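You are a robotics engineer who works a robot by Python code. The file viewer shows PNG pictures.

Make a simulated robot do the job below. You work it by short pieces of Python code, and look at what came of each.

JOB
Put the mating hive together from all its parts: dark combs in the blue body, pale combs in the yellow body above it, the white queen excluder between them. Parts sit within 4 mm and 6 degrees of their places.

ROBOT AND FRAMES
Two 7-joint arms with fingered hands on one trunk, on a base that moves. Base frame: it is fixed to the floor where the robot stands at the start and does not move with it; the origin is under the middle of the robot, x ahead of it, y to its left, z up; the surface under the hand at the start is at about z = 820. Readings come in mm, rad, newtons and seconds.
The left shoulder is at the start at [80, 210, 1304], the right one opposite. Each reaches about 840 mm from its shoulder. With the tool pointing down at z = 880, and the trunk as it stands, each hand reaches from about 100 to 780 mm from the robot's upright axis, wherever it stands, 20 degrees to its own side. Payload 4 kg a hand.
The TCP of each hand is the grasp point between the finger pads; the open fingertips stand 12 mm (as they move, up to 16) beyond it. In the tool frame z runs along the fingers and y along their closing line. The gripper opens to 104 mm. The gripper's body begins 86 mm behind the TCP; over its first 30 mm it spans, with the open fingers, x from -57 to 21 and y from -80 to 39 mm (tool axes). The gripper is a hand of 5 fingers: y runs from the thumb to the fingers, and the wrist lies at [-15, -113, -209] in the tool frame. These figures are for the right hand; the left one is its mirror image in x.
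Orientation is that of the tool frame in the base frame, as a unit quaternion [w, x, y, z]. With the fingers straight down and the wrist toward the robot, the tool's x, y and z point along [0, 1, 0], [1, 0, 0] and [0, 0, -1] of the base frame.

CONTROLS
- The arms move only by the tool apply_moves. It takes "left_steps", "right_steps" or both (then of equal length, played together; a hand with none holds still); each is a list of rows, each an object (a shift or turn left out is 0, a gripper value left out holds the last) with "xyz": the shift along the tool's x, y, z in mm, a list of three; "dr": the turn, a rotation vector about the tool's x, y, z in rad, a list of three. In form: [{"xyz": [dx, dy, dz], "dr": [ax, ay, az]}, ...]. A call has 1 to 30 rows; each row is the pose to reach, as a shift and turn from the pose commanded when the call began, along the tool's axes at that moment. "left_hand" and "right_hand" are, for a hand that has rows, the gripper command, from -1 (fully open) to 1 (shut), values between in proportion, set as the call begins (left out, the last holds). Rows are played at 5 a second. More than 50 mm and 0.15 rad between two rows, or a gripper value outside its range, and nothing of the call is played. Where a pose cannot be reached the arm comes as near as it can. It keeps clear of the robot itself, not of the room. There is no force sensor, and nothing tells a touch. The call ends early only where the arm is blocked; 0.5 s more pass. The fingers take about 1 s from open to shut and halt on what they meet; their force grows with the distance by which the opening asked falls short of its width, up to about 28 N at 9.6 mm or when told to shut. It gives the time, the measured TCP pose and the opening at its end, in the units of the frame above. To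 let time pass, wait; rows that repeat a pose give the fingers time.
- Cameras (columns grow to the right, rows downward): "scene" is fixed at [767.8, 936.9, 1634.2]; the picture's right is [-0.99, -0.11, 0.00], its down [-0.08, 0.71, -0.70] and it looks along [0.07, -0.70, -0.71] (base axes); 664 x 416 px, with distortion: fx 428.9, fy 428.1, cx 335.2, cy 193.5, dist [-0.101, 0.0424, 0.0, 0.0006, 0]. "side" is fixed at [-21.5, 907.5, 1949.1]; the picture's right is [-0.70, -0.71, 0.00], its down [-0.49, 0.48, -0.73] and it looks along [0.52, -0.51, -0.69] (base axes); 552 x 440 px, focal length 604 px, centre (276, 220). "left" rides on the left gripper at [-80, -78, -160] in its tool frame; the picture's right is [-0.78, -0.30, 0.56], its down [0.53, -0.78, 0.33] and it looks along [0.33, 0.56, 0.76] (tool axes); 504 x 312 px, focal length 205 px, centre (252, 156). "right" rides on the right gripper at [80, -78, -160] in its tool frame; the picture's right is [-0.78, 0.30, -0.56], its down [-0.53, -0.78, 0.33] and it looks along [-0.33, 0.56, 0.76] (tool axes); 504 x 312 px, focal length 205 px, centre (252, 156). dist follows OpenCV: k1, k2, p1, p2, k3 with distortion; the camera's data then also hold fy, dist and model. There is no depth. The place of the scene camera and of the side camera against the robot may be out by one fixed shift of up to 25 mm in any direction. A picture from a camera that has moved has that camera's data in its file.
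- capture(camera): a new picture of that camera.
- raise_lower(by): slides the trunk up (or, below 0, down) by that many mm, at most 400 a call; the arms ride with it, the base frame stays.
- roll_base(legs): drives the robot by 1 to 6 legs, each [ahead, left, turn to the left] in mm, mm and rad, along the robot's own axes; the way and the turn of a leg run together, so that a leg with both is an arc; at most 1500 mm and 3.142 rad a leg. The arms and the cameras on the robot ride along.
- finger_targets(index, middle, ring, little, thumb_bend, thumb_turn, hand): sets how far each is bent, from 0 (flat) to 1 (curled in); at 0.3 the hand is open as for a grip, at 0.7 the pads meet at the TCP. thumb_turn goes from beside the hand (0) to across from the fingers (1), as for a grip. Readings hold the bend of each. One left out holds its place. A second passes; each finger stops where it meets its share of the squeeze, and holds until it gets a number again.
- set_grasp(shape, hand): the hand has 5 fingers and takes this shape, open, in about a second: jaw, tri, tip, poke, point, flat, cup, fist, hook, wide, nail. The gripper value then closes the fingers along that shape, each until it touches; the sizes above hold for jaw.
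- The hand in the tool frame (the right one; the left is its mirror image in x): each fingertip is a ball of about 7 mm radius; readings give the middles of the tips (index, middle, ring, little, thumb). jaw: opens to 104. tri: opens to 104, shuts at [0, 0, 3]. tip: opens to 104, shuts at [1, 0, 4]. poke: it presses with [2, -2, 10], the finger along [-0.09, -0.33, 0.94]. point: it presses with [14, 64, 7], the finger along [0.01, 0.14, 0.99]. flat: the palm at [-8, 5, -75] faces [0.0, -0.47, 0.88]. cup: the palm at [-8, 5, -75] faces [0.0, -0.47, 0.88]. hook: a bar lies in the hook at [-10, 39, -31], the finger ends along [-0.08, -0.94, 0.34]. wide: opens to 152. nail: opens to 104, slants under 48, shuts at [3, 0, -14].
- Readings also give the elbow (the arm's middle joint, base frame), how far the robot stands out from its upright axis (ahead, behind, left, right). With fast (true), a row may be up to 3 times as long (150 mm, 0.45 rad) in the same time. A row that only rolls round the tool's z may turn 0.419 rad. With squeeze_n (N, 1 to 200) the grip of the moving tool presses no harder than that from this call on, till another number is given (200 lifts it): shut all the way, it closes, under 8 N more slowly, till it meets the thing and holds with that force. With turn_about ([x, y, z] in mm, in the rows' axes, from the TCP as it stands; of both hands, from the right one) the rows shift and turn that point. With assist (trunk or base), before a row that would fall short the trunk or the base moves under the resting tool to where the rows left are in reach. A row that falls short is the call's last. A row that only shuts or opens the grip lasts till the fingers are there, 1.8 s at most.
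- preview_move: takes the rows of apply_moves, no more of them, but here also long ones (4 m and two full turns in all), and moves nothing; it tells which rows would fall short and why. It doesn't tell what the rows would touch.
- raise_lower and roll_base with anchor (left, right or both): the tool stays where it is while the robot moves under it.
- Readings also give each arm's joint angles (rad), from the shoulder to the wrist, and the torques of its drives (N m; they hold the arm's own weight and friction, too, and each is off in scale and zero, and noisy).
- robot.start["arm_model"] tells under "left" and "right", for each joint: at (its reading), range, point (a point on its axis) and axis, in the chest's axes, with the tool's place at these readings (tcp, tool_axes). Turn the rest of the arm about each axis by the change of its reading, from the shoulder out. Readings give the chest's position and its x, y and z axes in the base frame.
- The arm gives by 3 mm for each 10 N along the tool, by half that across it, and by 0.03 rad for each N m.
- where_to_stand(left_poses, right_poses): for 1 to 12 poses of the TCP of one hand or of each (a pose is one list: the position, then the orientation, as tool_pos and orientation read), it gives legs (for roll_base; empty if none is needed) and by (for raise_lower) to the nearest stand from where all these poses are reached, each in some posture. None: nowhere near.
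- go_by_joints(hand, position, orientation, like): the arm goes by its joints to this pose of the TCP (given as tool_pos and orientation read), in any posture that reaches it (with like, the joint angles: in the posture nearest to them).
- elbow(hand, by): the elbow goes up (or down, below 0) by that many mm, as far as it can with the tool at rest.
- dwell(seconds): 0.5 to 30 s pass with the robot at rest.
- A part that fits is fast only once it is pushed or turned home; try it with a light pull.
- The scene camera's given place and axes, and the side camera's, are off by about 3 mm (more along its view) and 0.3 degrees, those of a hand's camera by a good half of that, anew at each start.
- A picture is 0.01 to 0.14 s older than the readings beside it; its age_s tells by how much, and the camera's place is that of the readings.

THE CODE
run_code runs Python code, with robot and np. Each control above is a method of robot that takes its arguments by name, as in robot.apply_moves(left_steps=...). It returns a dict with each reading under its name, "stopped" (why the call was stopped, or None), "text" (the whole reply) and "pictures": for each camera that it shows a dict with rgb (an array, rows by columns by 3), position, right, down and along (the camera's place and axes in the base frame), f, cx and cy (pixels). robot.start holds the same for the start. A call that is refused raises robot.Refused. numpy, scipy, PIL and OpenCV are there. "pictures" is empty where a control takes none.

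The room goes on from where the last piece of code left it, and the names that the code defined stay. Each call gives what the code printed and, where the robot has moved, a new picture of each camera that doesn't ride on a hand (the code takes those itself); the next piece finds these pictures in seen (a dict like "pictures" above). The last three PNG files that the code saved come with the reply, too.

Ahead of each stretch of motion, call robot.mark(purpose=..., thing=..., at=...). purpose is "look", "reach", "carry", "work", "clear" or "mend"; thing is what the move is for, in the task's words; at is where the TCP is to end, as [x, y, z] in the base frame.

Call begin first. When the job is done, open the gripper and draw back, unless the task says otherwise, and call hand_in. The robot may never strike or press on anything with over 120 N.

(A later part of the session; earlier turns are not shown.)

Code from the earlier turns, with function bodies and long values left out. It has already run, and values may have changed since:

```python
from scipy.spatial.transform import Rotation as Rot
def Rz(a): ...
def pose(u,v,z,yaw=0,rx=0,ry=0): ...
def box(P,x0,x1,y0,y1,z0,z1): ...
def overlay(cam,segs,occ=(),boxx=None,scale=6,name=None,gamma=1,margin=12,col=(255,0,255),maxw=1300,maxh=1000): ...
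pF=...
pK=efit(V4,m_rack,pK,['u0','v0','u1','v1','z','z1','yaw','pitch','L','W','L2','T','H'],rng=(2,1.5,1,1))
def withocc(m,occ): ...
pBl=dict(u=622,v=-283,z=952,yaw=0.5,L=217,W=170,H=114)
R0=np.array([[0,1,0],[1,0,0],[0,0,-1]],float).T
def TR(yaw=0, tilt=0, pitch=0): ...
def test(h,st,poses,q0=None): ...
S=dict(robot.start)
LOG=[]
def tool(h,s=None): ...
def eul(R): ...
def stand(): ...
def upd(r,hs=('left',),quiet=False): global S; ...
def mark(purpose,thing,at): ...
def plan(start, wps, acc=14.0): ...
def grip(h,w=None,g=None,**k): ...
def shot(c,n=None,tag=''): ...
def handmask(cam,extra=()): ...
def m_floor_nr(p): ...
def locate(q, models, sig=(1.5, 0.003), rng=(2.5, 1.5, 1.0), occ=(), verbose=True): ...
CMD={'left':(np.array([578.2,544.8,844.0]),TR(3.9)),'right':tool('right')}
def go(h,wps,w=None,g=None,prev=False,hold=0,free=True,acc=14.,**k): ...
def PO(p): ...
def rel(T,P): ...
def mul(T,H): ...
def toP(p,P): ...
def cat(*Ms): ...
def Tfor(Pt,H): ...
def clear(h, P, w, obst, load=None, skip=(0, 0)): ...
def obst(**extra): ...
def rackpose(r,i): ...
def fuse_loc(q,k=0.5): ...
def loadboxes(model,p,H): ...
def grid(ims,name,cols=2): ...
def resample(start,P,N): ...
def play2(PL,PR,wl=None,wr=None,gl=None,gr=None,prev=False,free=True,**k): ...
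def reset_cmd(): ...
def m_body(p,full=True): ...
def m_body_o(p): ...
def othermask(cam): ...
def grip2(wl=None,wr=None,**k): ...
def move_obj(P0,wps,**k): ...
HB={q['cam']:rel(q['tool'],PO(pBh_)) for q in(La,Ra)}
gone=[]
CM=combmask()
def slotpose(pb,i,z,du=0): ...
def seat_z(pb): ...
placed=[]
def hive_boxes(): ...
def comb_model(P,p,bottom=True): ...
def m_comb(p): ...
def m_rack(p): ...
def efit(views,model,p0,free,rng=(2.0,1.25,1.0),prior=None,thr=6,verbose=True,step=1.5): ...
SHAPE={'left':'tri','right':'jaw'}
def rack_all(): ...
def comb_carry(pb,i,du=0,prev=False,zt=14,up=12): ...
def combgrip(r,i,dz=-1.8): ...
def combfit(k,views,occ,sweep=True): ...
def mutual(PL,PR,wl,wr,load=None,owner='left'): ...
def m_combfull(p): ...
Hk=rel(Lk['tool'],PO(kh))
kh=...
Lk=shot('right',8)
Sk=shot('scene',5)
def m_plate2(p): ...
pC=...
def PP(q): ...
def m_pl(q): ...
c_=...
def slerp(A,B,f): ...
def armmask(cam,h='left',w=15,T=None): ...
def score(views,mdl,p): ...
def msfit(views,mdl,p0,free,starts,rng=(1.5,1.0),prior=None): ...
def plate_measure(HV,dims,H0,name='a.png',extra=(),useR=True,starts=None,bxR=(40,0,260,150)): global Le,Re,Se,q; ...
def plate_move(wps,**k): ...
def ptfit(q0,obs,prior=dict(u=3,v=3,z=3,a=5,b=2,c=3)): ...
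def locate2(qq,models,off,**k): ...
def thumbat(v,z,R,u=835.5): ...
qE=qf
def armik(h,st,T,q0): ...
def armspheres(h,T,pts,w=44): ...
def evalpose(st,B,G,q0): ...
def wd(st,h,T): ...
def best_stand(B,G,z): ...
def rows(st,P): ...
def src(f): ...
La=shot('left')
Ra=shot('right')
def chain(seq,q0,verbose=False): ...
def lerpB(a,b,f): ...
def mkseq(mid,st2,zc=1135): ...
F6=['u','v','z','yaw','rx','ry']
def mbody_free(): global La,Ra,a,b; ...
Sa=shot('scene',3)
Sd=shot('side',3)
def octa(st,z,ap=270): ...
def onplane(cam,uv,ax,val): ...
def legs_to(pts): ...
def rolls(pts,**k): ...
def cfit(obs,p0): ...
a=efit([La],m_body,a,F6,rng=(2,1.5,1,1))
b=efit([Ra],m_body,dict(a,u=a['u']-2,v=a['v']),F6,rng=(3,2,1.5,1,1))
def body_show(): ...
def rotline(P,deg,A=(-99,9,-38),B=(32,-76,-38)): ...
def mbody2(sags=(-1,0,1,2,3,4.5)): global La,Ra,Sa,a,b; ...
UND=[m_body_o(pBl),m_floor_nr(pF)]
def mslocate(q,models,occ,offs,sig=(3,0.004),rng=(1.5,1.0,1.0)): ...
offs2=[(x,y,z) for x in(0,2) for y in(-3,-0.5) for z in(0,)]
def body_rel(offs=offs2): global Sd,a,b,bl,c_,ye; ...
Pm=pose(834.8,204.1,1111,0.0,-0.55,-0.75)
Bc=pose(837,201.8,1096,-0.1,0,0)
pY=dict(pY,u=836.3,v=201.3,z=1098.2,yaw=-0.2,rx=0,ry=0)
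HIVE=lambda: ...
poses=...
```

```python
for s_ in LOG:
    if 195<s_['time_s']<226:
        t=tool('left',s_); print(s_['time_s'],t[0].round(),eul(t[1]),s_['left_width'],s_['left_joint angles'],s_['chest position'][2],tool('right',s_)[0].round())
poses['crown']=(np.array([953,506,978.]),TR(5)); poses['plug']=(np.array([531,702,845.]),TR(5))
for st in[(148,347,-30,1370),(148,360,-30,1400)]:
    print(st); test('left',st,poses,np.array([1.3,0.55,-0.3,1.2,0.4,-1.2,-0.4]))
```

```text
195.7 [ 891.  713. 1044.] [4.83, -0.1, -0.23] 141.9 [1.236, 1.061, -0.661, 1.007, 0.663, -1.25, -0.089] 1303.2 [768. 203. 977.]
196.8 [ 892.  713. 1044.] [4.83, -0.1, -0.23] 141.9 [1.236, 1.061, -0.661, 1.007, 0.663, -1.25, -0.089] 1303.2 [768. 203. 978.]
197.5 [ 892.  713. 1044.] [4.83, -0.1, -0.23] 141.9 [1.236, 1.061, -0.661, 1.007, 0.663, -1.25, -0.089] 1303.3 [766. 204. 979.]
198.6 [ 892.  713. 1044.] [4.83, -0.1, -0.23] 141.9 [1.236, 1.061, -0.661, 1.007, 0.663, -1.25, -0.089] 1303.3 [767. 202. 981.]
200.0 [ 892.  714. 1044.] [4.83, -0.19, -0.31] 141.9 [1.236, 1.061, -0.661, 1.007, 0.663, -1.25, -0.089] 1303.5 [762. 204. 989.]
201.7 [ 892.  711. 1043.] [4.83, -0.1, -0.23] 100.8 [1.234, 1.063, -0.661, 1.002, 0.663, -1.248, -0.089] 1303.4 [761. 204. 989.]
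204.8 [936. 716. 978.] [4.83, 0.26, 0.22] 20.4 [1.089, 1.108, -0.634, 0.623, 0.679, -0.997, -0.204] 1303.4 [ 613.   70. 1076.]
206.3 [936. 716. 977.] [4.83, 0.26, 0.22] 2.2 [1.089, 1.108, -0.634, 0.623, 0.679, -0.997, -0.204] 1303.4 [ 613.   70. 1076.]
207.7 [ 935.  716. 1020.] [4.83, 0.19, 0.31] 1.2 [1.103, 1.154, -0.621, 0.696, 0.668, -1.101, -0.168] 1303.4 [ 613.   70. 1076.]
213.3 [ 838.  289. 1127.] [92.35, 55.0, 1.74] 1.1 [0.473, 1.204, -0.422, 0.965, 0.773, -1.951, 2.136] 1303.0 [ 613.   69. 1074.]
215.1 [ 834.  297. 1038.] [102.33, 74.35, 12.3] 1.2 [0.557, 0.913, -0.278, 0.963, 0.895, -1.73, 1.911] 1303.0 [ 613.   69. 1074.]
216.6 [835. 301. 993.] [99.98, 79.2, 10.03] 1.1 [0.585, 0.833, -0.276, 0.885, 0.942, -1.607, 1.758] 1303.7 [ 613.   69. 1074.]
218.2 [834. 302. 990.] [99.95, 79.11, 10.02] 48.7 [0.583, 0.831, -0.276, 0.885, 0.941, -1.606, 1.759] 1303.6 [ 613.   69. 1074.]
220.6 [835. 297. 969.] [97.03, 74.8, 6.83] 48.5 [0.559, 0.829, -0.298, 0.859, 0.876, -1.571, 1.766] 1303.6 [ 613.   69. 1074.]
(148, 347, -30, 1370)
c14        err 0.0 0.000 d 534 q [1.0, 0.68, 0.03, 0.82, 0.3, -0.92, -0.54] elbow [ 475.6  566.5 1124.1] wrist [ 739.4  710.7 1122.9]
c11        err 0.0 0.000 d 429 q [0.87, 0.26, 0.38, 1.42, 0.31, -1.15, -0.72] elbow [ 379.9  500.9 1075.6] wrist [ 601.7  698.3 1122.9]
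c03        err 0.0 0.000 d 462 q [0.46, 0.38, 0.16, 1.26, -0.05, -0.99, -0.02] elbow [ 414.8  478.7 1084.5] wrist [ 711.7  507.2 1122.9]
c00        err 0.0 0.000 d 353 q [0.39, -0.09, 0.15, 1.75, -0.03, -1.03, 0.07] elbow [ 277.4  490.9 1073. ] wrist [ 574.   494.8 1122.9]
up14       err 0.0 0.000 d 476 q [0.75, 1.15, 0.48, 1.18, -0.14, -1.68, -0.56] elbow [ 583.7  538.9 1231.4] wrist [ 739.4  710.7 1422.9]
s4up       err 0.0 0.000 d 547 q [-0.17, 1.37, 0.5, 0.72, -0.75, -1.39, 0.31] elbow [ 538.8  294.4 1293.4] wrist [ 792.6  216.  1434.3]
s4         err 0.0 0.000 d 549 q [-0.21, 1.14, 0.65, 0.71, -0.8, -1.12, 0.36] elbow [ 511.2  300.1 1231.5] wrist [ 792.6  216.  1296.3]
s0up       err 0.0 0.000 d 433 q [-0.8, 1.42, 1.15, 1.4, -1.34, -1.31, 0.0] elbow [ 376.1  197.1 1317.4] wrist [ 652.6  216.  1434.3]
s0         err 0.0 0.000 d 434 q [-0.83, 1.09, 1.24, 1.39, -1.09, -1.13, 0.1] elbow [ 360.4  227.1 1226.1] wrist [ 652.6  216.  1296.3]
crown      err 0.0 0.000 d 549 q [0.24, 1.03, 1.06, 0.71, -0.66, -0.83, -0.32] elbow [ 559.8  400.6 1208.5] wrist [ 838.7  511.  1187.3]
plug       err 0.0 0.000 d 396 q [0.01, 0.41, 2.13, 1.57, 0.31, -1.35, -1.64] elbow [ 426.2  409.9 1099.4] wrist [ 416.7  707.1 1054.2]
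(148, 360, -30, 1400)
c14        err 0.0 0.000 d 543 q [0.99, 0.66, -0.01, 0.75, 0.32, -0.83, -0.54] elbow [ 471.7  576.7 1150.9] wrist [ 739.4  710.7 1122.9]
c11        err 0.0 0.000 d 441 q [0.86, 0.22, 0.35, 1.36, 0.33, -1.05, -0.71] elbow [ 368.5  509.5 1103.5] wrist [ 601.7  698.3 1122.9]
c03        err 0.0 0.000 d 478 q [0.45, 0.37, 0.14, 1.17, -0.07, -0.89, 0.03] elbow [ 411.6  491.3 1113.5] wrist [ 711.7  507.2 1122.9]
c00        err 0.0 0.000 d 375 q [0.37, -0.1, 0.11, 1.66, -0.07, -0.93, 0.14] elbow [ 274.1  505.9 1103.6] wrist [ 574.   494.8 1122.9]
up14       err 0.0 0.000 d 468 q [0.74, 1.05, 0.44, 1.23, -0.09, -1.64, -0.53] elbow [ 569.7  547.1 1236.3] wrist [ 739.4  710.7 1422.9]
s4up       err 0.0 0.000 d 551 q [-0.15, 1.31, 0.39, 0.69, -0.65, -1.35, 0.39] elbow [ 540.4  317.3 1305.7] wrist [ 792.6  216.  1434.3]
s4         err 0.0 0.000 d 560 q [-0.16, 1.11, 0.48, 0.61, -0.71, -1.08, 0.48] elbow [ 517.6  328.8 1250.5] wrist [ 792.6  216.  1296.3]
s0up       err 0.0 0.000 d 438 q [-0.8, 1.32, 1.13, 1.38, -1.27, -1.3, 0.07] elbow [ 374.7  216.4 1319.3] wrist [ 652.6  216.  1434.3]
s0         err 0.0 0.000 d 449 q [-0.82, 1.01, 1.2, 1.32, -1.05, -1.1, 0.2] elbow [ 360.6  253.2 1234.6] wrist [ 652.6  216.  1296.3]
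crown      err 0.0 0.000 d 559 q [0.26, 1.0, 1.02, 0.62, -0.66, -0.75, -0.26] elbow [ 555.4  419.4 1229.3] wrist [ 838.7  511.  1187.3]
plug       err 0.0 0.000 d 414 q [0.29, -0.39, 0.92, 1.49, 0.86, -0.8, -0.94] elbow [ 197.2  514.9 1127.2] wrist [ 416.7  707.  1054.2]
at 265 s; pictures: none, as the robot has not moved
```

```python
mark('clear','yellow body',tool('left')[0]+[0,0,75])
grip2(44,44)
r=robot.raise_lower(by=75); upd(r,('left','right')); reset_cmd()
La=shot('left'); Ra=shot('right'); La['mask']=othermask('left'); Ra['mask']=othermask('right')
UND=[m_body(pY),m_body_o(pBl),m_floor_nr(pF)]
for q in(La,Ra): mslocate(q,UND,m_pl(qE)[1],[(0,0,0),(1,-3,0),(1,-2,2)])
U=cat(*UND)
grid([overlay(La,*U,boxx=(150,0,504,312),scale=2.6,gamma=.8),overlay(Ra,*U,boxx=(0,0,354,312),scale=2.6,gamma=.8)],'a.png')
```

```text
t=266.6 left [ 735.7  214.1 1060.8] ypr [-1.44, -6.09, 20.22] w 42.7 elbow [ 382.9  360.7 1187.8] chest z 1301.1
t=266.6 right [ 864.6  127.5 1063.4] ypr [89.85, -10.13, -15.6] w 42.8 elbow [ 556.5 -113.1 1125.4] chest z 1301.1
[[-5.5, 28.7, 4.4], [11.3, 29.4, 3.6], [27.4, 30.6, 0.2], [42.9, 30.9, -13.3], [1.5, -29.9, 3.3]] 
 [[5.4, 29.7, 6.2], [-10.8, 28.6, 3.3], [-27.7, 30.0, -0.1], [-42.7, 31.4, -11.7], [0.0, -29.7, 2.5]]
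t=268.1 left [ 735.   212.3 1135.7] ypr [-1.44, -6.09, 20.22] w 42.8 elbow [ 385.   361.6 1263.9] chest z 1377.5
t=268.1 right [ 863.4  126.5 1137.7] ypr [89.85, -10.13, -15.6] w 42.7 elbow [ 556.1 -118.1 1201.2] chest z 1377.5
left 853 loc-read [ 1.4 -2.8  0.6] [0.2 0.1 0.2]
left 841 loc-read [ 1.5 -2.9  0.7] [0.1 0.1 0.4]
left 840 loc-read [ 1.5 -2.9  0.7] [0.1 0.1 0.4]
right 796 loc-read [ 1.3 -0.1 -0.8] [ 0.2 -0.1 -0. ]
right 795 loc-read [ 1.4 -0.1 -0.8] [ 0.2 -0.1  0. ]
right 795 loc-read [ 1.4 -0.1 -0.8] [ 0.2 -0.1  0. ]
at 268 s; pictures: scene, side, a.png
```

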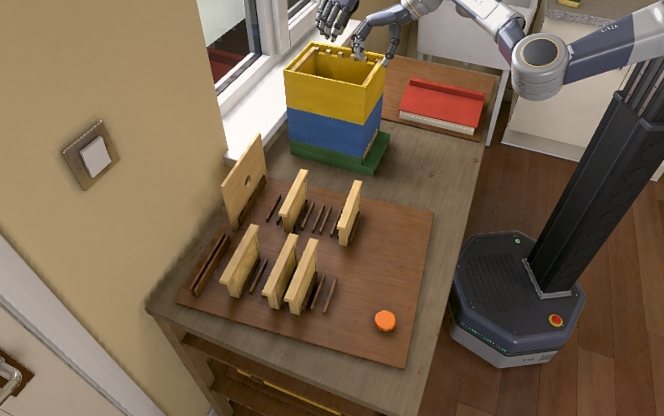

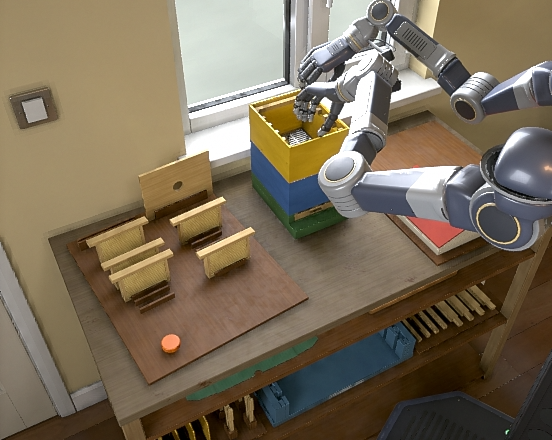

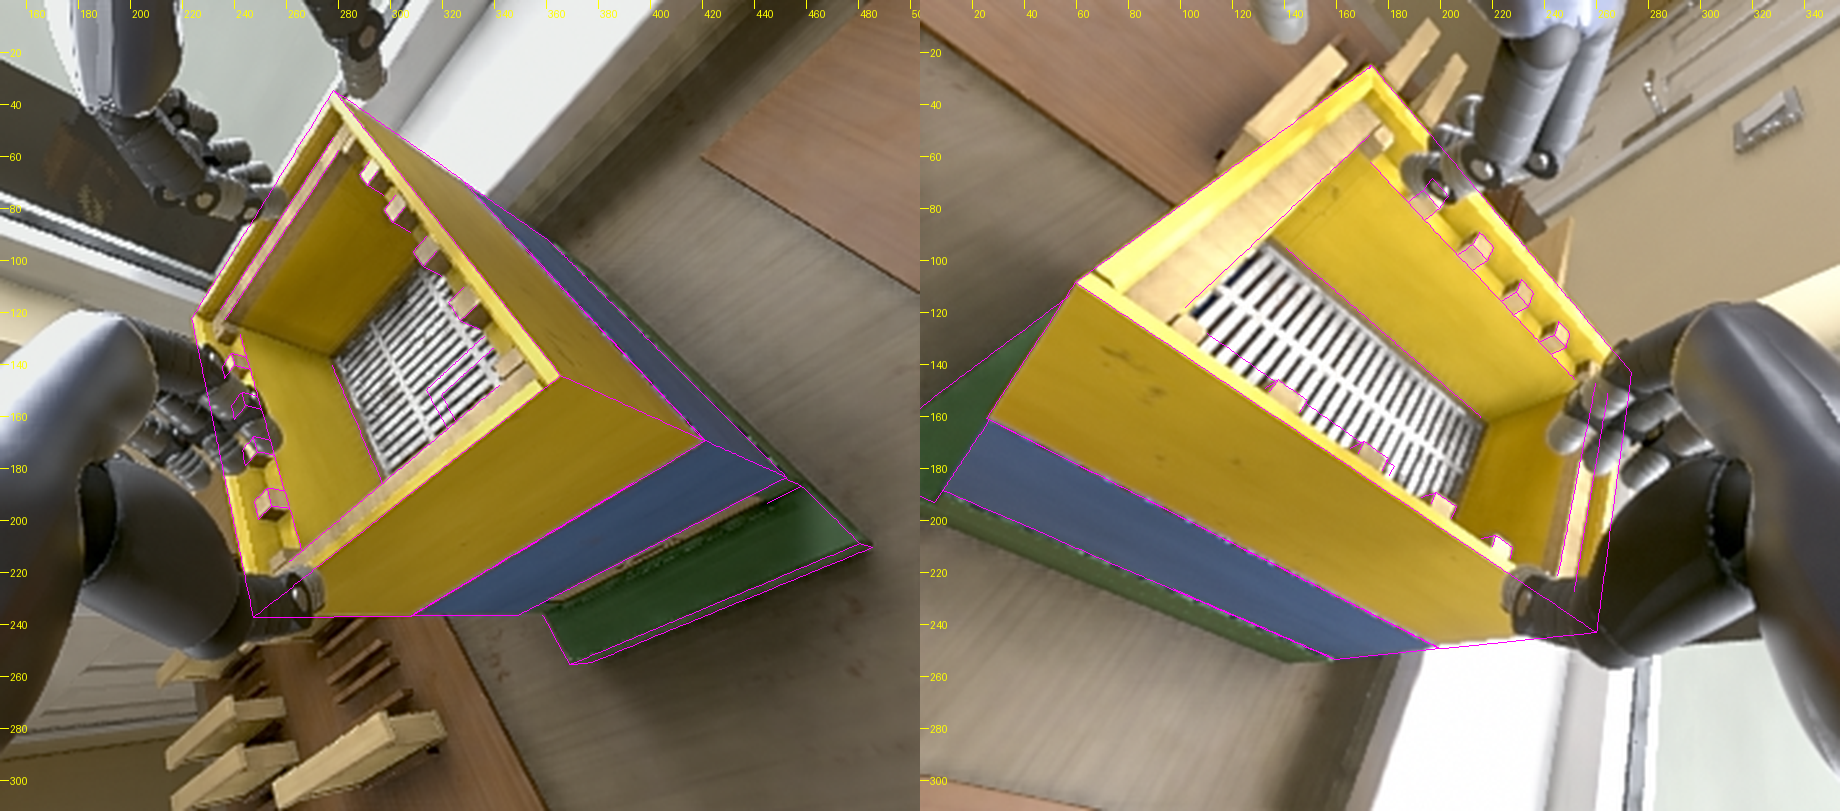

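```python
cl,cr=CMD['left'],CMD['right']
wl=[(np.array([725,270,1160.]),slerp(cl[1],TR(4),0.35) if False else TR(1,12,0),40,40),(np.array([705,440,1150.]),TR(4),40)]
wr=[(np.array([800,95,1175.]),TR(72,-10),40,40),(np.array([660,70,1190.]),TR(27,-4),40)]
PL=plan(cl,wl); PR=plan(cr,wr); N=max(len(PL),len(PR)); PL_=resample(cl,PL,N) if len(PL)<N else PL; PR_=resample(cr,PR,N) if len(PR)<N else PR
mutual(PL_,PR_,44,44)
O=obst(**HIVE()); clear('left',PL_,44,O); clear('right',PR_,44,O)
play2(PL,PR,prev=True);
# right hand after the roll
st=stand(); Rr=Rz(np.radians(-32-st[2])); print(np.array([146,347,0])+Rr@(wr[-1][0]-[st[0],st[1],0]))
for stt in[st,(140,190,-2,1377),(146,347,-32,1377)]: print(int(wd(stt,'left',wl[-1][:2])))
```

```text
hand-hand [ 55.  58.  59.  67.  85. 107. 131. 157. 179. 195. 206. 212.] other hand-load []
12 rows; clearance: {('yellow', 'hand'): (31.0, 0)}
12 rows; clearance: {('yellow', 'hand'): (30.0, 0)}
12 rows; every row is in reach
left fingertips at the last pose, as now bent (base frame): [[827.0, 222.0, 1146.0], [831.0, 240.0, 1146.0], [835.0, 255.0, 1150.0], [839.0, 270.0, 1163.0], [771.0, 241.0, 1147.0]]
right fingertips at the last pose, as now bent (base frame): [[683.0, -100.0, 1184.0], [686.0, -116.0, 1186.0], [690.0, -132.0, 1191.0], [694.0, -146.0, 1204.0], [626.0, -117.0, 1186.0]]
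[ 433.8  -77.3 1190. ]
500
364
266
at 268 s; pictures: scene, side
```

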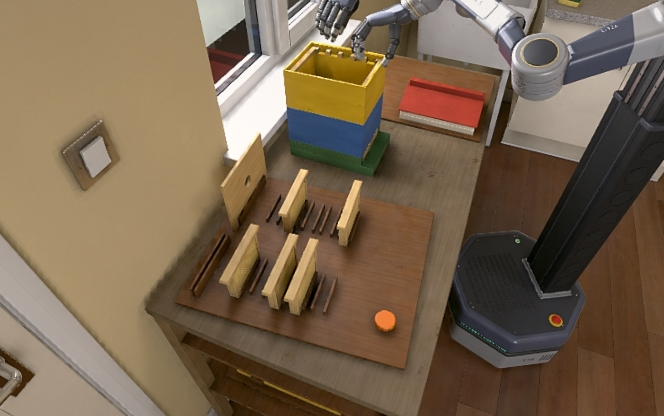

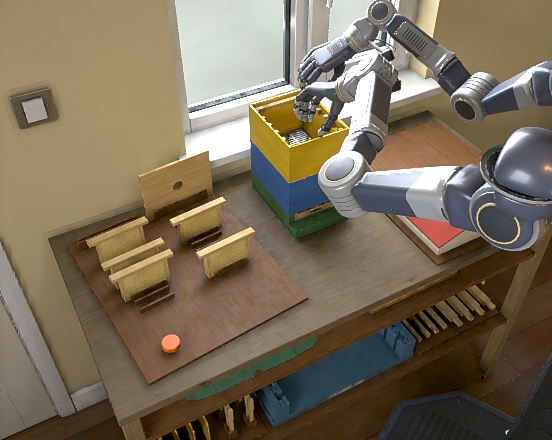

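```python
A_=(np.array([745,455,1095.]),TR(6))
q=np.array(S['left_joint angles'])
for stt in[st,(137,120,12,1377),(134,195,-2,1377),(137,270,-17,1377),(146,347,-32,1377)]:
    q,e,pts=armik('left',stt,A_,q); print(stt,round(e,1),int(wd(stt,'left',A_)),q.round(2).tolist(),pts[3].round())
wl=[(np.array([730,300,1160.]),TR(2,10,0),40,60),(*A_,40)]
wr=[(np.array([810,100,1175.]),TR(72,-10),40,40),(np.array([680,110,1190.]),TR(30,-4),40)]
PL=plan(cl,wl); PR=plan(cr,wr); N=max(len(PL),len(PR)); PL_=resample(cl,PL,N) if len(PL)<N else PL; PR_=resample(cr,PR,N) if len(PR)<N else PR
mutual(PL_,PR_,44,44); clear('left',PL_,44,O); clear('right',PR_,44,O); clear('left',[A_,A_],104,O)
print(np.array([146,347,0])+Rr@(wr[-1][0]-[st[0],st[1],0]))
```

```text
(np.float64(148.23320383462345), np.float64(39.90059248837005), np.float64(27.21645168212955), 1377.5) 0.0 545 [0.18, 1.21, -0.94, 0.72, 0.86, -1.02, 0.01] [ 333.  444. 1262.]
(137, 120, 12, 1377) 0.0 476 [0.55, 1.08, -1.06, 1.17, 0.71, -1.17, 0.33] [ 349.  533. 1229.]
(134, 195, -2, 1377) 0.0 417 [0.86, 1.02, -1.19, 1.46, 0.63, -1.28, 0.56] [ 380.  599. 1216.]
(137, 270, -17, 1377) 0.0 360 [1.17, 0.98, -1.3, 1.71, 0.55, -1.39, 0.74] [ 419.  647. 1205.]
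(146, 347, -32, 1377) 0.0 312 [1.44, 0.87, -1.34, 1.9, 0.43, -1.53, 0.83] [ 455.  668. 1181.]
hand-hand [ 55.  60.  65.  75.  91. 111. 130. 146. 166. 184. 196. 202.] other hand-load []
12 rows; clearance: {('yellow', 'hand'): (30.1, 0)}
12 rows; clearance: {('yellow', 'hand'): (29.5, 0)}
2 rows; clearance: {}
[ 478.4  -74.  1190. ]
at 268 s; pictures: none, as the robot has not moved
```

```python
mark('reach','pale comb',combgrip(1,4)[0])
r=play2(PL,PR)
r=rolls([(146,347,-32)],anchor='left'); print(r['stopped'])
if not r['stopped']:
    r=robot.set_grasp(shape='tri',hand='left'); upd(r,('left',)); SHAPE['left']='tri'; reset_cmd()
print(S['left_joint angles'])
```

```text
t=271.5 left [ 748.3  456.4 1096.8] ypr [5.97, -0.18, -0.15] w 42.8 elbow [ 333.5  443.1 1259.1] chest z 1376.7
t=271.5 right [ 680.8  110.6 1188.9] ypr [29.92, -0.07, -4.01] w 42.7 elbow [ 507.6  -93.1 1147.8] chest z 1376.7
t=280.1 left [ 745.9  446.3 1096.7] ypr [5.97, -0.09, -0.07] w 42.8 elbow [ 429.5  589.3 1127.2] chest z 1377.6
t=280.1 right [ 477.3  -86.1 1189.7] ypr [-29.12, -0.18, -4.05] w 42.7 elbow [ 209.2  -44.2 1148.5] chest z 1377.6
stand [ 140.4  333.1  -31.4 1377.6]
None
t=281.0 left [ 745.6  446.1 1096.7] ypr [5.97, -0.09, -0.07] w 95.8 elbow [ 429.5  589.3 1127.2] chest z 1377.6
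[1.25, 0.609, -0.993, 1.897, 0.23, -1.625, 0.553]
at 281 s; pictures: scene, side
```

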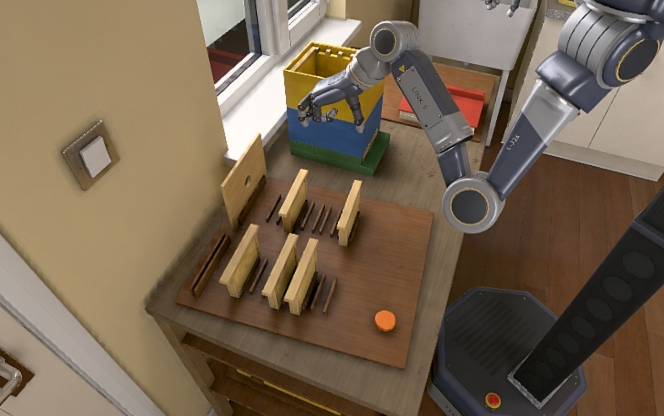

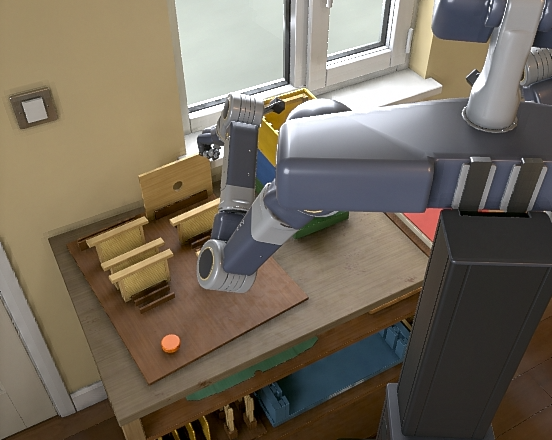

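```python
HM=lambda:[m_body(pY),m_body_o(pBl),m_floor_nr(pF)]
def comb_reach(r_,i,pb,label,first=False):
    global Lk,Sk,kh
    g=combgrip(r_,i); c,Rc=CMD['left']; top=pb['z']+50
    wp=[] if first else [(np.array([c[0],c[1],top]),Rc,22,30),(np.array([(2*c[0]+g[0][0])/3,c[1]+185,top]),g[1],42,70)]
    wp+=[(np.array([g[0][0],g[0][1],1030]),g[1],42,70),(g[0]+[0,0,28],g[1],28)]
    clear('left',plan(CMD['left'],wp),28 if not first else 60,obst(**HIVE()),skip=(2,0))
    mark('reach',label,g[0]); r=go('left',wp,g=0.49,squeeze_n=19)
    Lk=shot('left'); Lk['mask']=handmask('left'); Sk=shot('scene'); Sk['mask']=armmask(Sk,w=28)
    locate(Lk,[rack_all()]+HM(),sig=(2.5,0.003),rng=(3.5,2.5,1.5,1)); fuse_loc(Lk,0.3)
    others=m_rack(dict(pK,gone=gone+[(r_,i)]))[1]
    kh=efit([Lk,Sk],withocc(lambda p:comb_model(PO(p),pK,False),others),rackpose(r_,i),['u','v','yaw','ry'],prior=dict(u=3,v=3,yaw=1,ry=2)); print({a:round(float(b),1) for a,b in rackpose(r_,i).items()},S['left_fingertips'],'cmd',CMD['left'][0])
    grid([overlay(Lk,*cat(rack_all(),*HM()),boxx=(140,0,504,312),scale=3,gamma=.75),overlay(Sk,*cat(*[m_comb(k) for k in placed if abs(k['z']-pb['z'])<50],m_body(pb)),gamma=.8,maxw=800,maxh=816)],'a.png')
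comb_reach(1,4,pY,'pale comb',first=True)
```

```text
12 rows; clearance: {('rack', 'hand'): (26.6, 11)}
t=284.6 left [855.5 703.1 941.8] ypr [4.34, 0.06, -0.25] w 26.8 elbow [ 446.2  637.2 1167.1] chest z 1377.7
located tool [855.8 703.3 941.9] [4.68, 0.15, -0.21] read [855.5 703.1 941.8] [4.34, 0.06, -0.25] n 393 med 0.2
{'u': 853.44, 'v': 701.9, 'yaw': 5.3, 'ry': -1.37} [(130, 0.13), (86, 0.18)]
{'u': 853.4, 'v': 704.0, 'z': 915.4, 'yaw': 5.1, 'rx': 0.0, 'ry': 0.0} [[-9.6, 19.4, 3.5], [8.7, 20.2, 4.0], [25.2, -6.8, -54.8], [37.0, -7.9, -61.9], [0.0, -21.3, 3.5]] cmd [854.9 703.5 941.5]
at 285 s; pictures: scene, side
```

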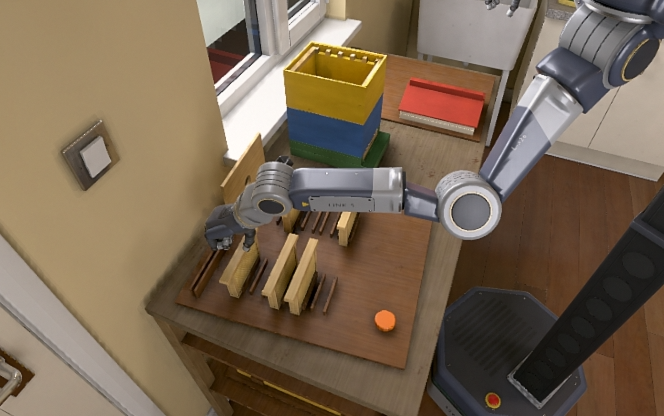

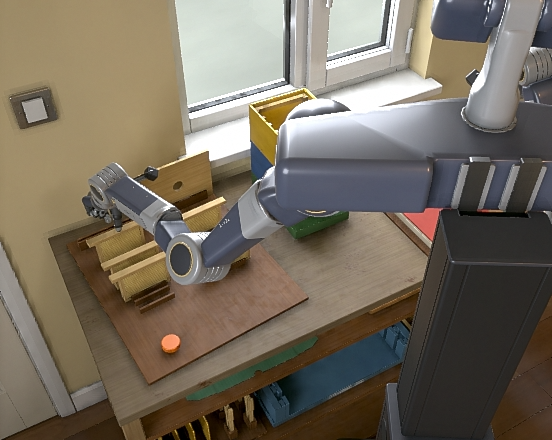

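```python
overlay(Lk,*cat(m_rack(dict(pK,gone=gone+[(1,4)])),m_comb(kh),*HM()),boxx=(140,0,504,312),scale=3.4,gamma=.75,name='a.png')
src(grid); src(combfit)
```

```text
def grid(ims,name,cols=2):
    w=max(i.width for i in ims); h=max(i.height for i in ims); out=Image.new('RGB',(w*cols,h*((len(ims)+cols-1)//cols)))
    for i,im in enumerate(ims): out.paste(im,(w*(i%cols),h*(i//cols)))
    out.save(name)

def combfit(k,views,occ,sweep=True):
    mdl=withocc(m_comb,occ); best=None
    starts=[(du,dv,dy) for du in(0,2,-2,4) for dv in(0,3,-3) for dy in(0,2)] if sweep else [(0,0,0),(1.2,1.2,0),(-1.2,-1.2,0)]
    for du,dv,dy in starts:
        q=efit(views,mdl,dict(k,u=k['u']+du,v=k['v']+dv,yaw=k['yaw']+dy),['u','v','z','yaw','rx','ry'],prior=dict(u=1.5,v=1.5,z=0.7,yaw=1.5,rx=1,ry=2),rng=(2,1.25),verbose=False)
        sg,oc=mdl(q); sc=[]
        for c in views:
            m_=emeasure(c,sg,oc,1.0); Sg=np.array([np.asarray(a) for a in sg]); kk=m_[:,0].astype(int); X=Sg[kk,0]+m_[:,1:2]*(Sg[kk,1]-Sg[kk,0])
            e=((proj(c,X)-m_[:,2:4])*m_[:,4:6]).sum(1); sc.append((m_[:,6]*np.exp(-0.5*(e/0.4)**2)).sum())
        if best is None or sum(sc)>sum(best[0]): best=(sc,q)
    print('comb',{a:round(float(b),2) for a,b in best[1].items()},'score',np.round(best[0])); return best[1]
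at 285 s; pictures: a.png
```

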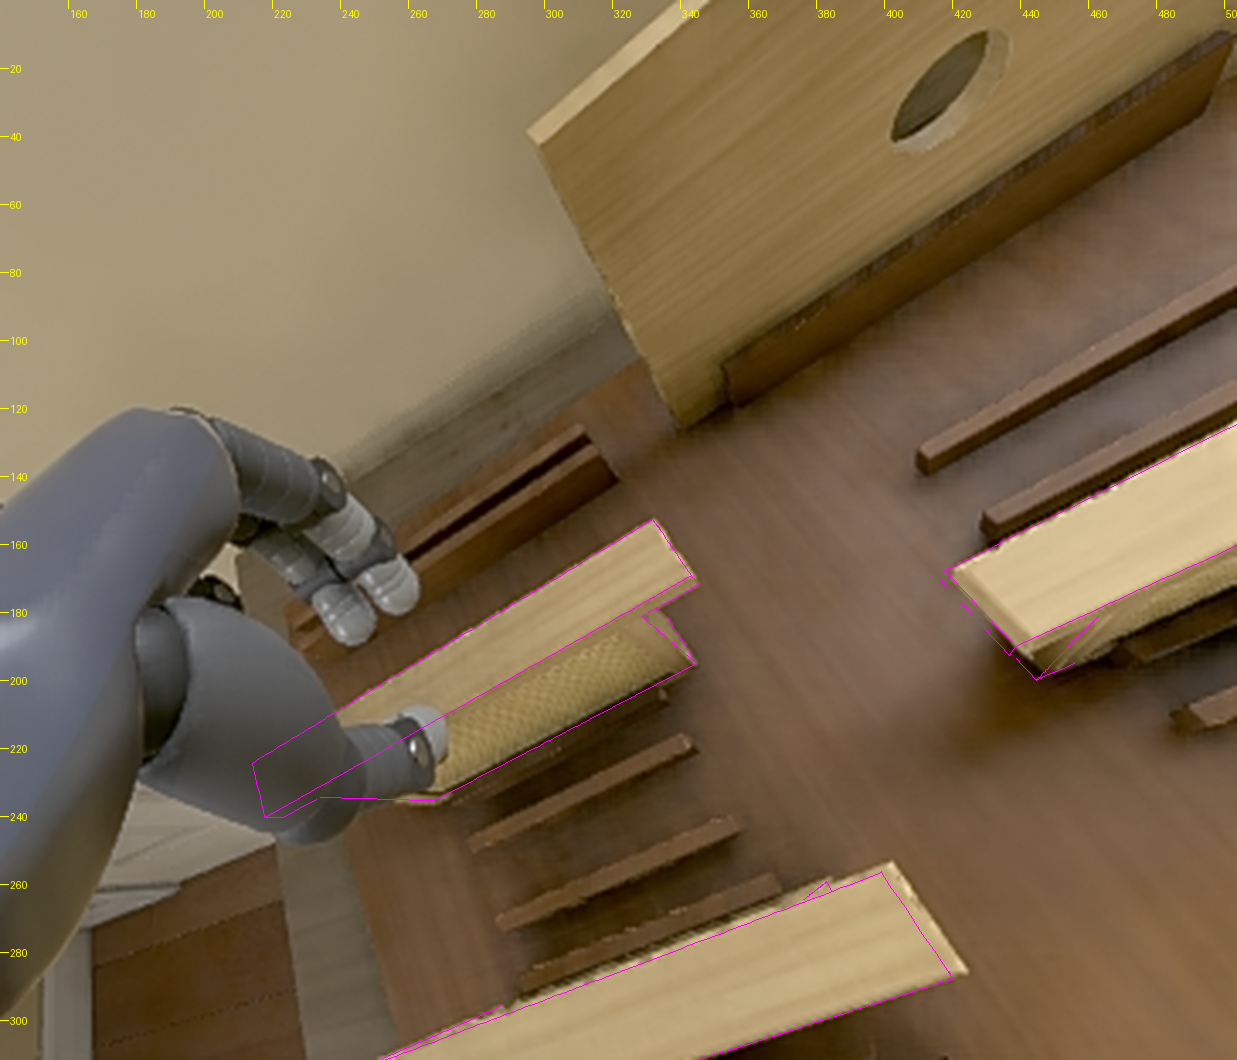

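```python
def comb_pick(r_,i,dz=-1.8):
    global kh,Hk,Lk
    k=dict(kh); d=Rz(np.radians(k['yaw']))@[1,0,0]; g=(np.array([k['u'],k['v'],pK['z']+dz])+d*0.5,TR(k['yaw']-1))
    go('left',[(*g,12)]); grip('left',g=1.0,squeeze_n=19); gone.append((r_,i))
    Lk=shot('left'); Lk['mask']=CM
    locate(Lk,[rack_all()]+HM(),occ=m_comb(k)[1])
    kh=efit([Lk],withocc(lambda p:comb_model(PO(p),pK,False),m_rack(pK)[1]),k,['u','v','z','yaw','ry'],prior=dict(u=2,v=1.5,z=0.3,yaw=2,ry=3),rng=(3,2,1,1))
    H=rel(Lk['tool'],PO(kh)); print('in hand',H[0],np.degrees(Rot.from_matrix(R0@H[1]).as_rotvec())); Hk=(H[0]+[0,-0.5,1.0],R0.T@Rz(np.radians(0.5))); fuse_loc(Lk,0.2)
    overlay(Lk,*cat(rack_all(),m_comb(kh)),boxx=(170,90,400,290),scale=4,gamma=.7,name='b.png')
    return 10.5<S['left_width']<17.5 and np.abs(H[0][:2]).max()<4 and H[0][2]<1.2
ok=comb_pick(1,4); print(ok)
comb_carry(pY,4,du=-0.5,up=20,zt=14,prev=True);
```

```text
t=285.6 left [851.8 699.  914.7] ypr [4.34, 0.06, -0.25] w 26.8 elbow [ 446.8  628.5 1155.2] chest z 1377.7
t=286.7 left [851.9 699.4 914.4] ypr [4.34, 0.06, -0.25] w 17.2 elbow [ 448.1  628.8 1155.4] chest z 1378.6
[[-8.6, 14.5, 2.4], [8.6, 13.6, 3.6], [24.8, -5.8, -56.6], [36.0, -8.4, -63.8], [0.1, -14.7, 1.6]]
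located tool [851.4 701.6 919.6] [4.64, -0.2, -0.01] read [851.9 699.4 914.4] [4.34, 0.06, -0.25] n 377 med 0.22
{'u': 853.04, 'v': 704.47, 'z': 915.54, 'yaw': 5.19, 'ry': -2.49} [(125, 0.18)]
in hand [2.7 1.8 4.1] [ 0.  -2.3  0.6]
False
28 rows; clearance: {('table', 'load'): (24.4, 1), ('yellow', 'hand'): (12.9, 27), ('yellow', 'load'): (5.5, 27), ('blue', 'load'): (41.8, 27), ('excl', 'load'): (44.5, 27)}
28 rows; every row is in reach
left fingertips at the last pose, as now bent (base frame): [[934.0, -66.0, 1112.0], [938.0, -49.0, 1111.0], [922.0, -28.0, 1172.0], [924.0, -17.0, 1179.0], [908.0, -50.0, 1113.0]]
at 287 s; pictures: scene, side, b.png
```

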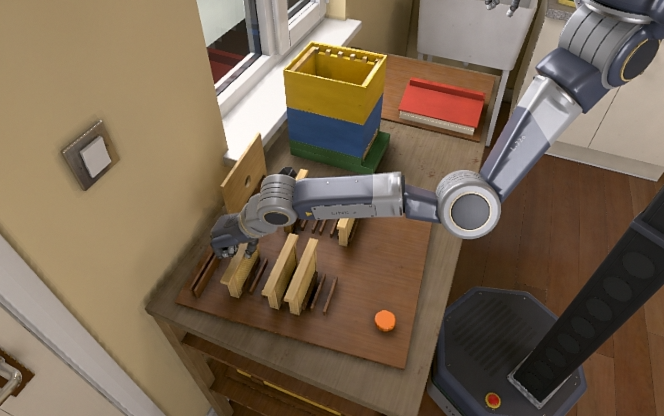

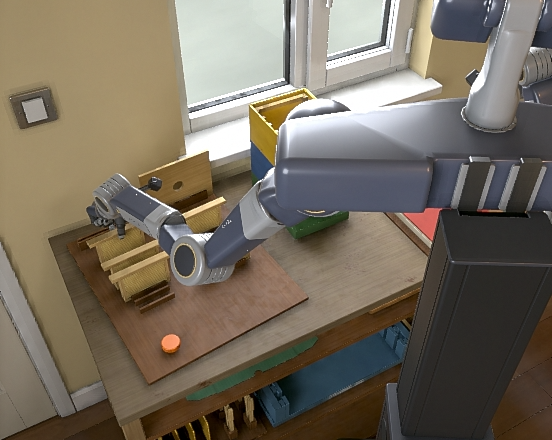

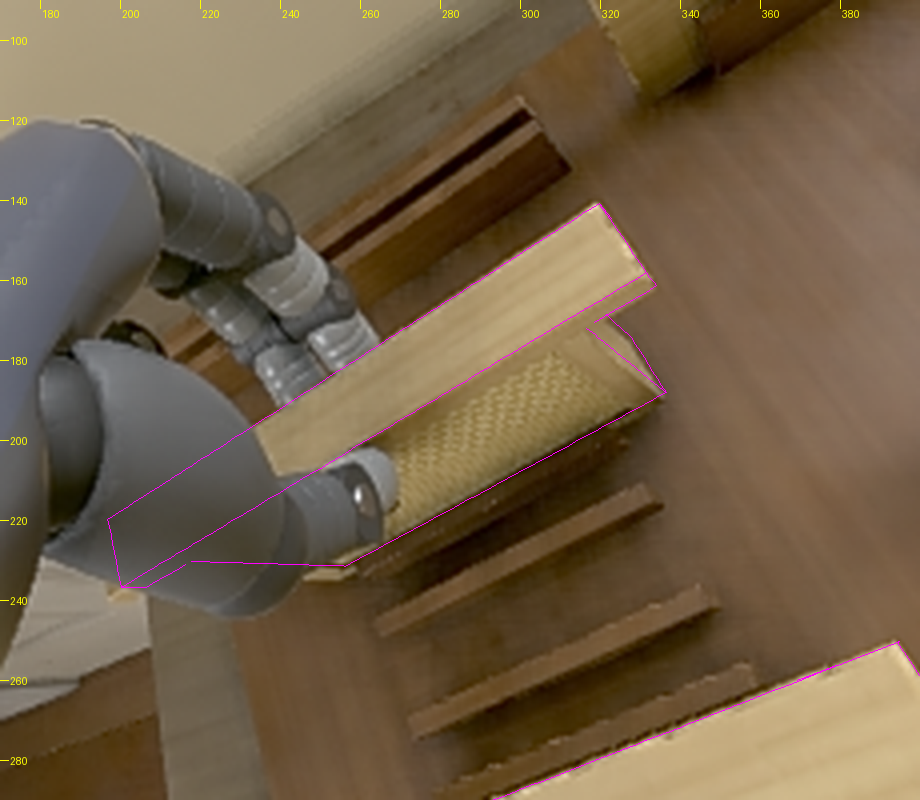

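```python
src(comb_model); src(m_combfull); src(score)
Lk=shot('left',12); Lk['mask']=CM; Lk['tool']=tool('left')
k0=toP(kh,mul(tool('left'),(np.array([3,1,0.]),R0.T@Rz(np.radians(0.8)))))
k1=msfit([Lk],m_combfull,k0,F6,[{},{'z':-2,'v':2},{'z':2,'v':-2},{'u':2,'z':-2},{'u':-1,'ry':-2},{'v':3},{'v':-3}],rng=(2,1.25,1),prior=dict(u=3,v=4,z=3,yaw=2,rx=0.5,ry=3))
print(rel(tool('left'),PO(k1))[0])
overlay(Lk,*m_combfull(k1),boxx=(185,125,350,255),scale=8,gamma=.7,name='b.png');
```

```text
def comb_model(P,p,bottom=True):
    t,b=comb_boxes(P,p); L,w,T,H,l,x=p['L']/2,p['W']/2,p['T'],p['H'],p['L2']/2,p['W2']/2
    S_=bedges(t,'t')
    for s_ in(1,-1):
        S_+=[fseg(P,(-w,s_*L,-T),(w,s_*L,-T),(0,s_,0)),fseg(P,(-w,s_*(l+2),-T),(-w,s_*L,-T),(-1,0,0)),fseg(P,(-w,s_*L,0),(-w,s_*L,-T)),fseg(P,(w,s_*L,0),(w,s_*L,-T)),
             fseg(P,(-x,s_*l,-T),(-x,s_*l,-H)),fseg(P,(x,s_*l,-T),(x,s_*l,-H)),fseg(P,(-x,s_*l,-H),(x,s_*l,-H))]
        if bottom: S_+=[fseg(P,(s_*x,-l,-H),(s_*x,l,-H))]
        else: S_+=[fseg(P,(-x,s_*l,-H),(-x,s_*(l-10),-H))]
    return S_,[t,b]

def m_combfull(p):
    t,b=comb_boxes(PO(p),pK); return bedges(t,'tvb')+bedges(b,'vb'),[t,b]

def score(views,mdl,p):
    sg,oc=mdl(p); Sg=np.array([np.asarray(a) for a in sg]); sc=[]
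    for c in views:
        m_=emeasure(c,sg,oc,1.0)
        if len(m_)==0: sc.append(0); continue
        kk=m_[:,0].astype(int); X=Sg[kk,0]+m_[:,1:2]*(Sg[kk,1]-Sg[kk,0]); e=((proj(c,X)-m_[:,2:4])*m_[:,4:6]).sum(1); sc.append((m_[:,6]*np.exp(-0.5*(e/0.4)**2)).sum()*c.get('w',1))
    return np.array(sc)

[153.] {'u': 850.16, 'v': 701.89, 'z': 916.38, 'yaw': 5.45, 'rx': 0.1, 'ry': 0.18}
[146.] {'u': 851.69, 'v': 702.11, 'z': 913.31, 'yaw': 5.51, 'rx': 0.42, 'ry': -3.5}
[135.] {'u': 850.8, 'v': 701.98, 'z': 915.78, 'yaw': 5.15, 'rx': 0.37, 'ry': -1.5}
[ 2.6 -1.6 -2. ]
at 287 s; pictures: b.png
```

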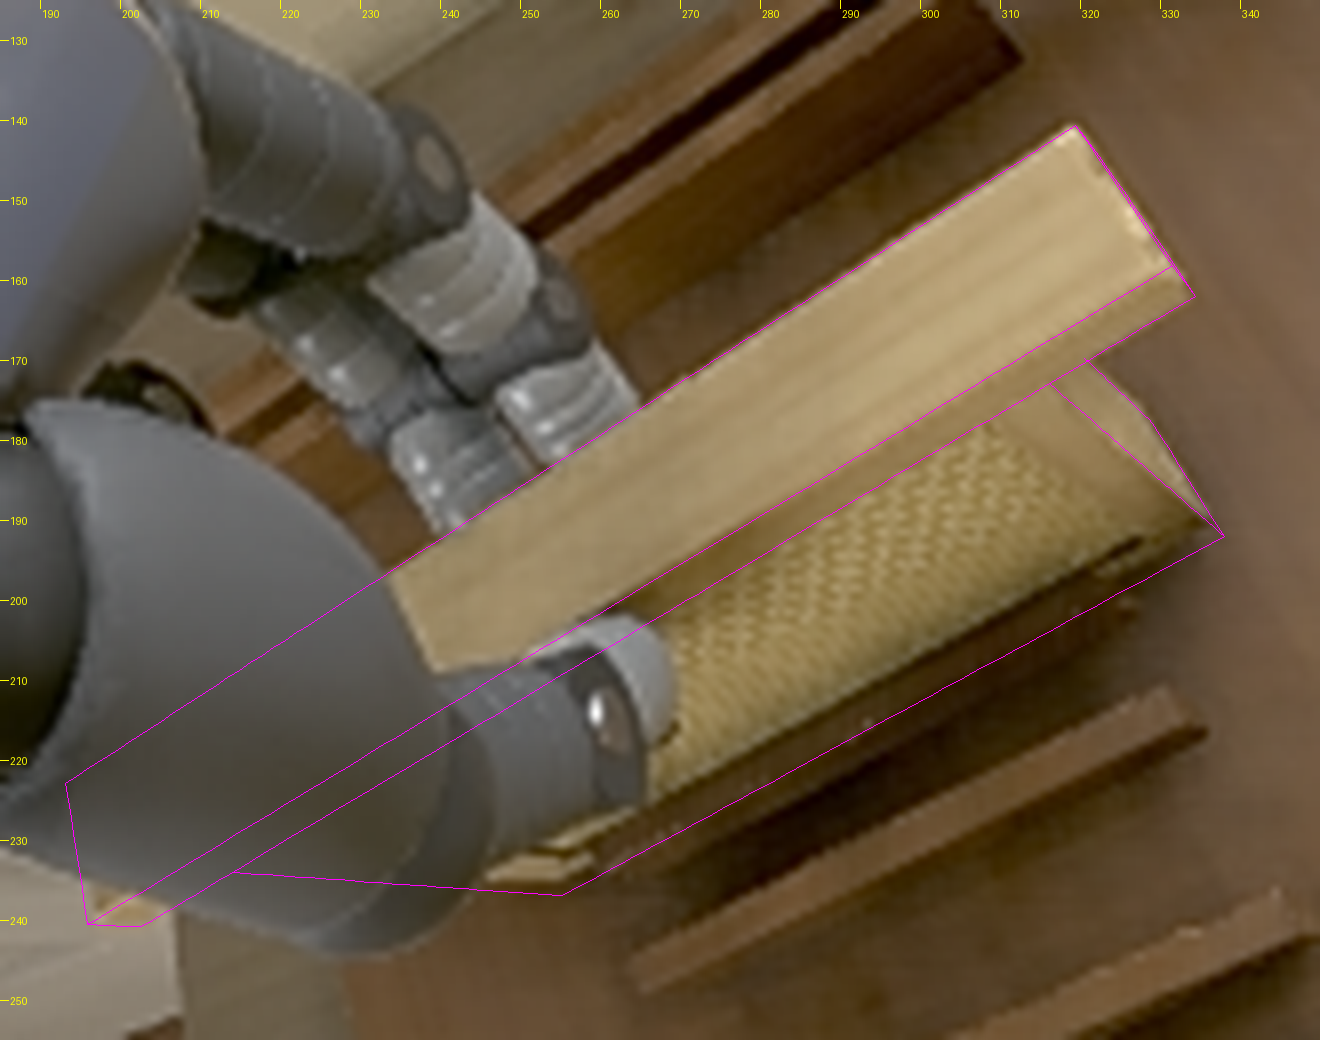

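```python
Hk=(np.array([2.8,0.0,0.3]),R0.T@Rz(np.radians(0.8)))
kh=toP(kh,mul(tool('left'),Hk))
def comb_carry(pb,i,du=0,prev=False,zt=14,up=20):
    c,Rc=CMD['left']; T0=Tfor(slotpose(pb,i,pb['z']+100,du),Hk); T1=Tfor(slotpose(pb,i,pb['z']+zt,du),Hk); top=T0[0][2]+26
    wp=[(c+[0,0,up],Rc,12,4),(np.array([c[0],c[1],1040]),Rc,40,50),(np.array([(c[0]+T0[0][0])/2,min(c[1],T0[0][1]+235),top]),T0[1],42,90),(np.array([T0[0][0],T0[0][1],top]),T0[1],40,24)]
    wp+=[(*T1,18)] if zt>80 else [(*T0,18,5),(*T1,22)]
    clear('left',plan(CMD['left'],wp),15,obst(**HIVE()),load=loadboxes(m_comb,kh,Hk),skip=(1,0))
    if prev: return go('left',wp,prev=True)
    mark('carry','pale comb',Tfor(slotpose(pb,i,seat_z(pb)+6,du),Hk)[0])
    return go('left',wp)
P=comb_carry(pY,4,du=-0.5,zt=95,prev=True)
print(np.array([p[0] for p in P]).round())
```

```text
21 rows; clearance: {('table', 'load'): (28.9, 1), ('yellow', 'load'): (21.5, 20)}
21 rows; every row is in reach
left fingertips at the last pose, as now bent (base frame): [[935.0, -66.0, 1188.0], [939.0, -50.0, 1187.0], [924.0, -28.0, 1248.0], [926.0, -18.0, 1255.0], [909.0, -50.0, 1189.0]]
[[ 853.  701.  924.]
 [ 853.  701.  936.]
 [ 853.  701.  959.]
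 [ 853.  701.  994.]
 [ 854.  692. 1031.]
 [ 856.  668. 1062.]
 [ 859.  635. 1086.]
 [ 863.  602. 1108.]
 [ 866.  569. 1131.]
 [ 869.  535. 1154.]
 [ 873.  502. 1177.]
 [ 876.  468. 1197.]
 [ 880.  431. 1211.]
 [ 884.  393. 1220.]
 [ 888.  355. 1224.]
 [ 893.  316. 1224.]
 [ 897.  278. 1224.]
 [ 901.  240. 1224.]
 [ 905.  207. 1221.]
 [ 906.  198. 1202.]
 [ 906.  198. 1194.]]
at 287 s; pictures: scene, side
```

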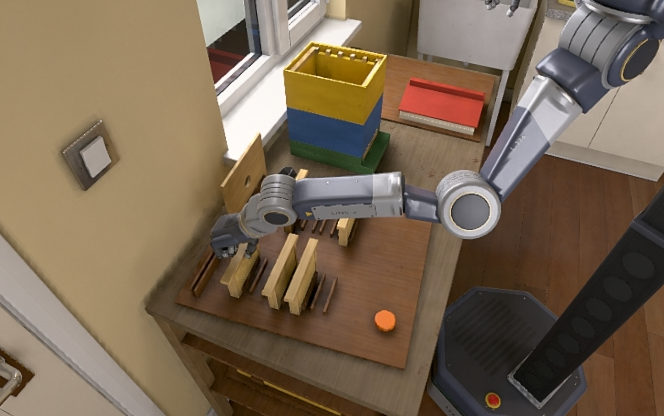

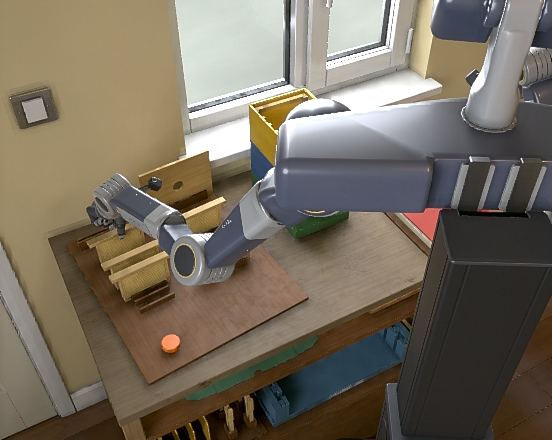

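```python
r=comb_carry(pY,4,du=-0.5,zt=95)
def comb_measure(pb,name='a.png',sweep=True,h='left',offs=((0,0,0),(2,-2,0),(2,2,0))):
    global kh,Hk,Lk,Sk
    Lk=shot(h,8); Lk['mask']=CM; Sk=shot('scene'); Sk['w']=0.8
    kh=toP(kh,mul(tool(h),Hk)); U=HM()+[m_comb(k) for k in placed if abs(k['z']-pb['z'])<50]
    mslocate(Lk,HM(),m_comb(kh)[1]+hive_boxes()+m_pl(qE)[1],offs,sig=(2,0.003),rng=(2,1.25,1))
    kh=toP(kh,mul(Lk['tool'],Hk)); Sk['mask']=armmask(Sk,h,15,Lk['tool'])
    kh=combfit(kh,[Lk,Sk],cat(*U)[1],sweep); Hk=rel(Lk['tool'],PO(kh))
    M=cat(m_comb(kh),*U)
    grid([overlay(Lk,*M,boxx=(190,100,400,290),scale=4.6,gamma=.75),overlay(Sk,*M,boxx=(272,0,402,125),scale=7,gamma=.8)],name)
    print('cmd',CMD[h][0],'tq',S[h+'_joint torques'],'w',S[h+'_width'],'in hand',Hk[0])
comb_measure(pY)
```

```text
21 rows; clearance: {('table', 'load'): (28.9, 1), ('yellow', 'load'): (21.5, 20)}
t=292.2 left [ 903.2  195.4 1193.6] ypr [-1.13, 0.0, 0.0] w 14.6 elbow [ 605.7  433.5 1301.1] chest z 1378.7
left 519 loc-read [ 0.9 -1.8  2.5] [ 0.2  0.1 -0.4]
left 517 loc-read [ 0.7 -1.8  2.5] [ 0.2 -0.  -0.4]
left 168 loc-read [ 1.9  2.1 -6.2] [0.1 0.  0.3]
comb {'u': 905.32, 'v': 196.21, 'z': 1194.95, 'yaw': -0.55, 'rx': -0.2, 'ry': 1.87} score [139.  44.]
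cmd [ 905.2  197.5 1193.5] tq [0.15, 15.92, 3.56, 5.16, -0.55, 0.78, 0.05] w 14.6 in hand [2.6 1.2 1.1]
at 292 s; pictures: scene, side, a.png
```

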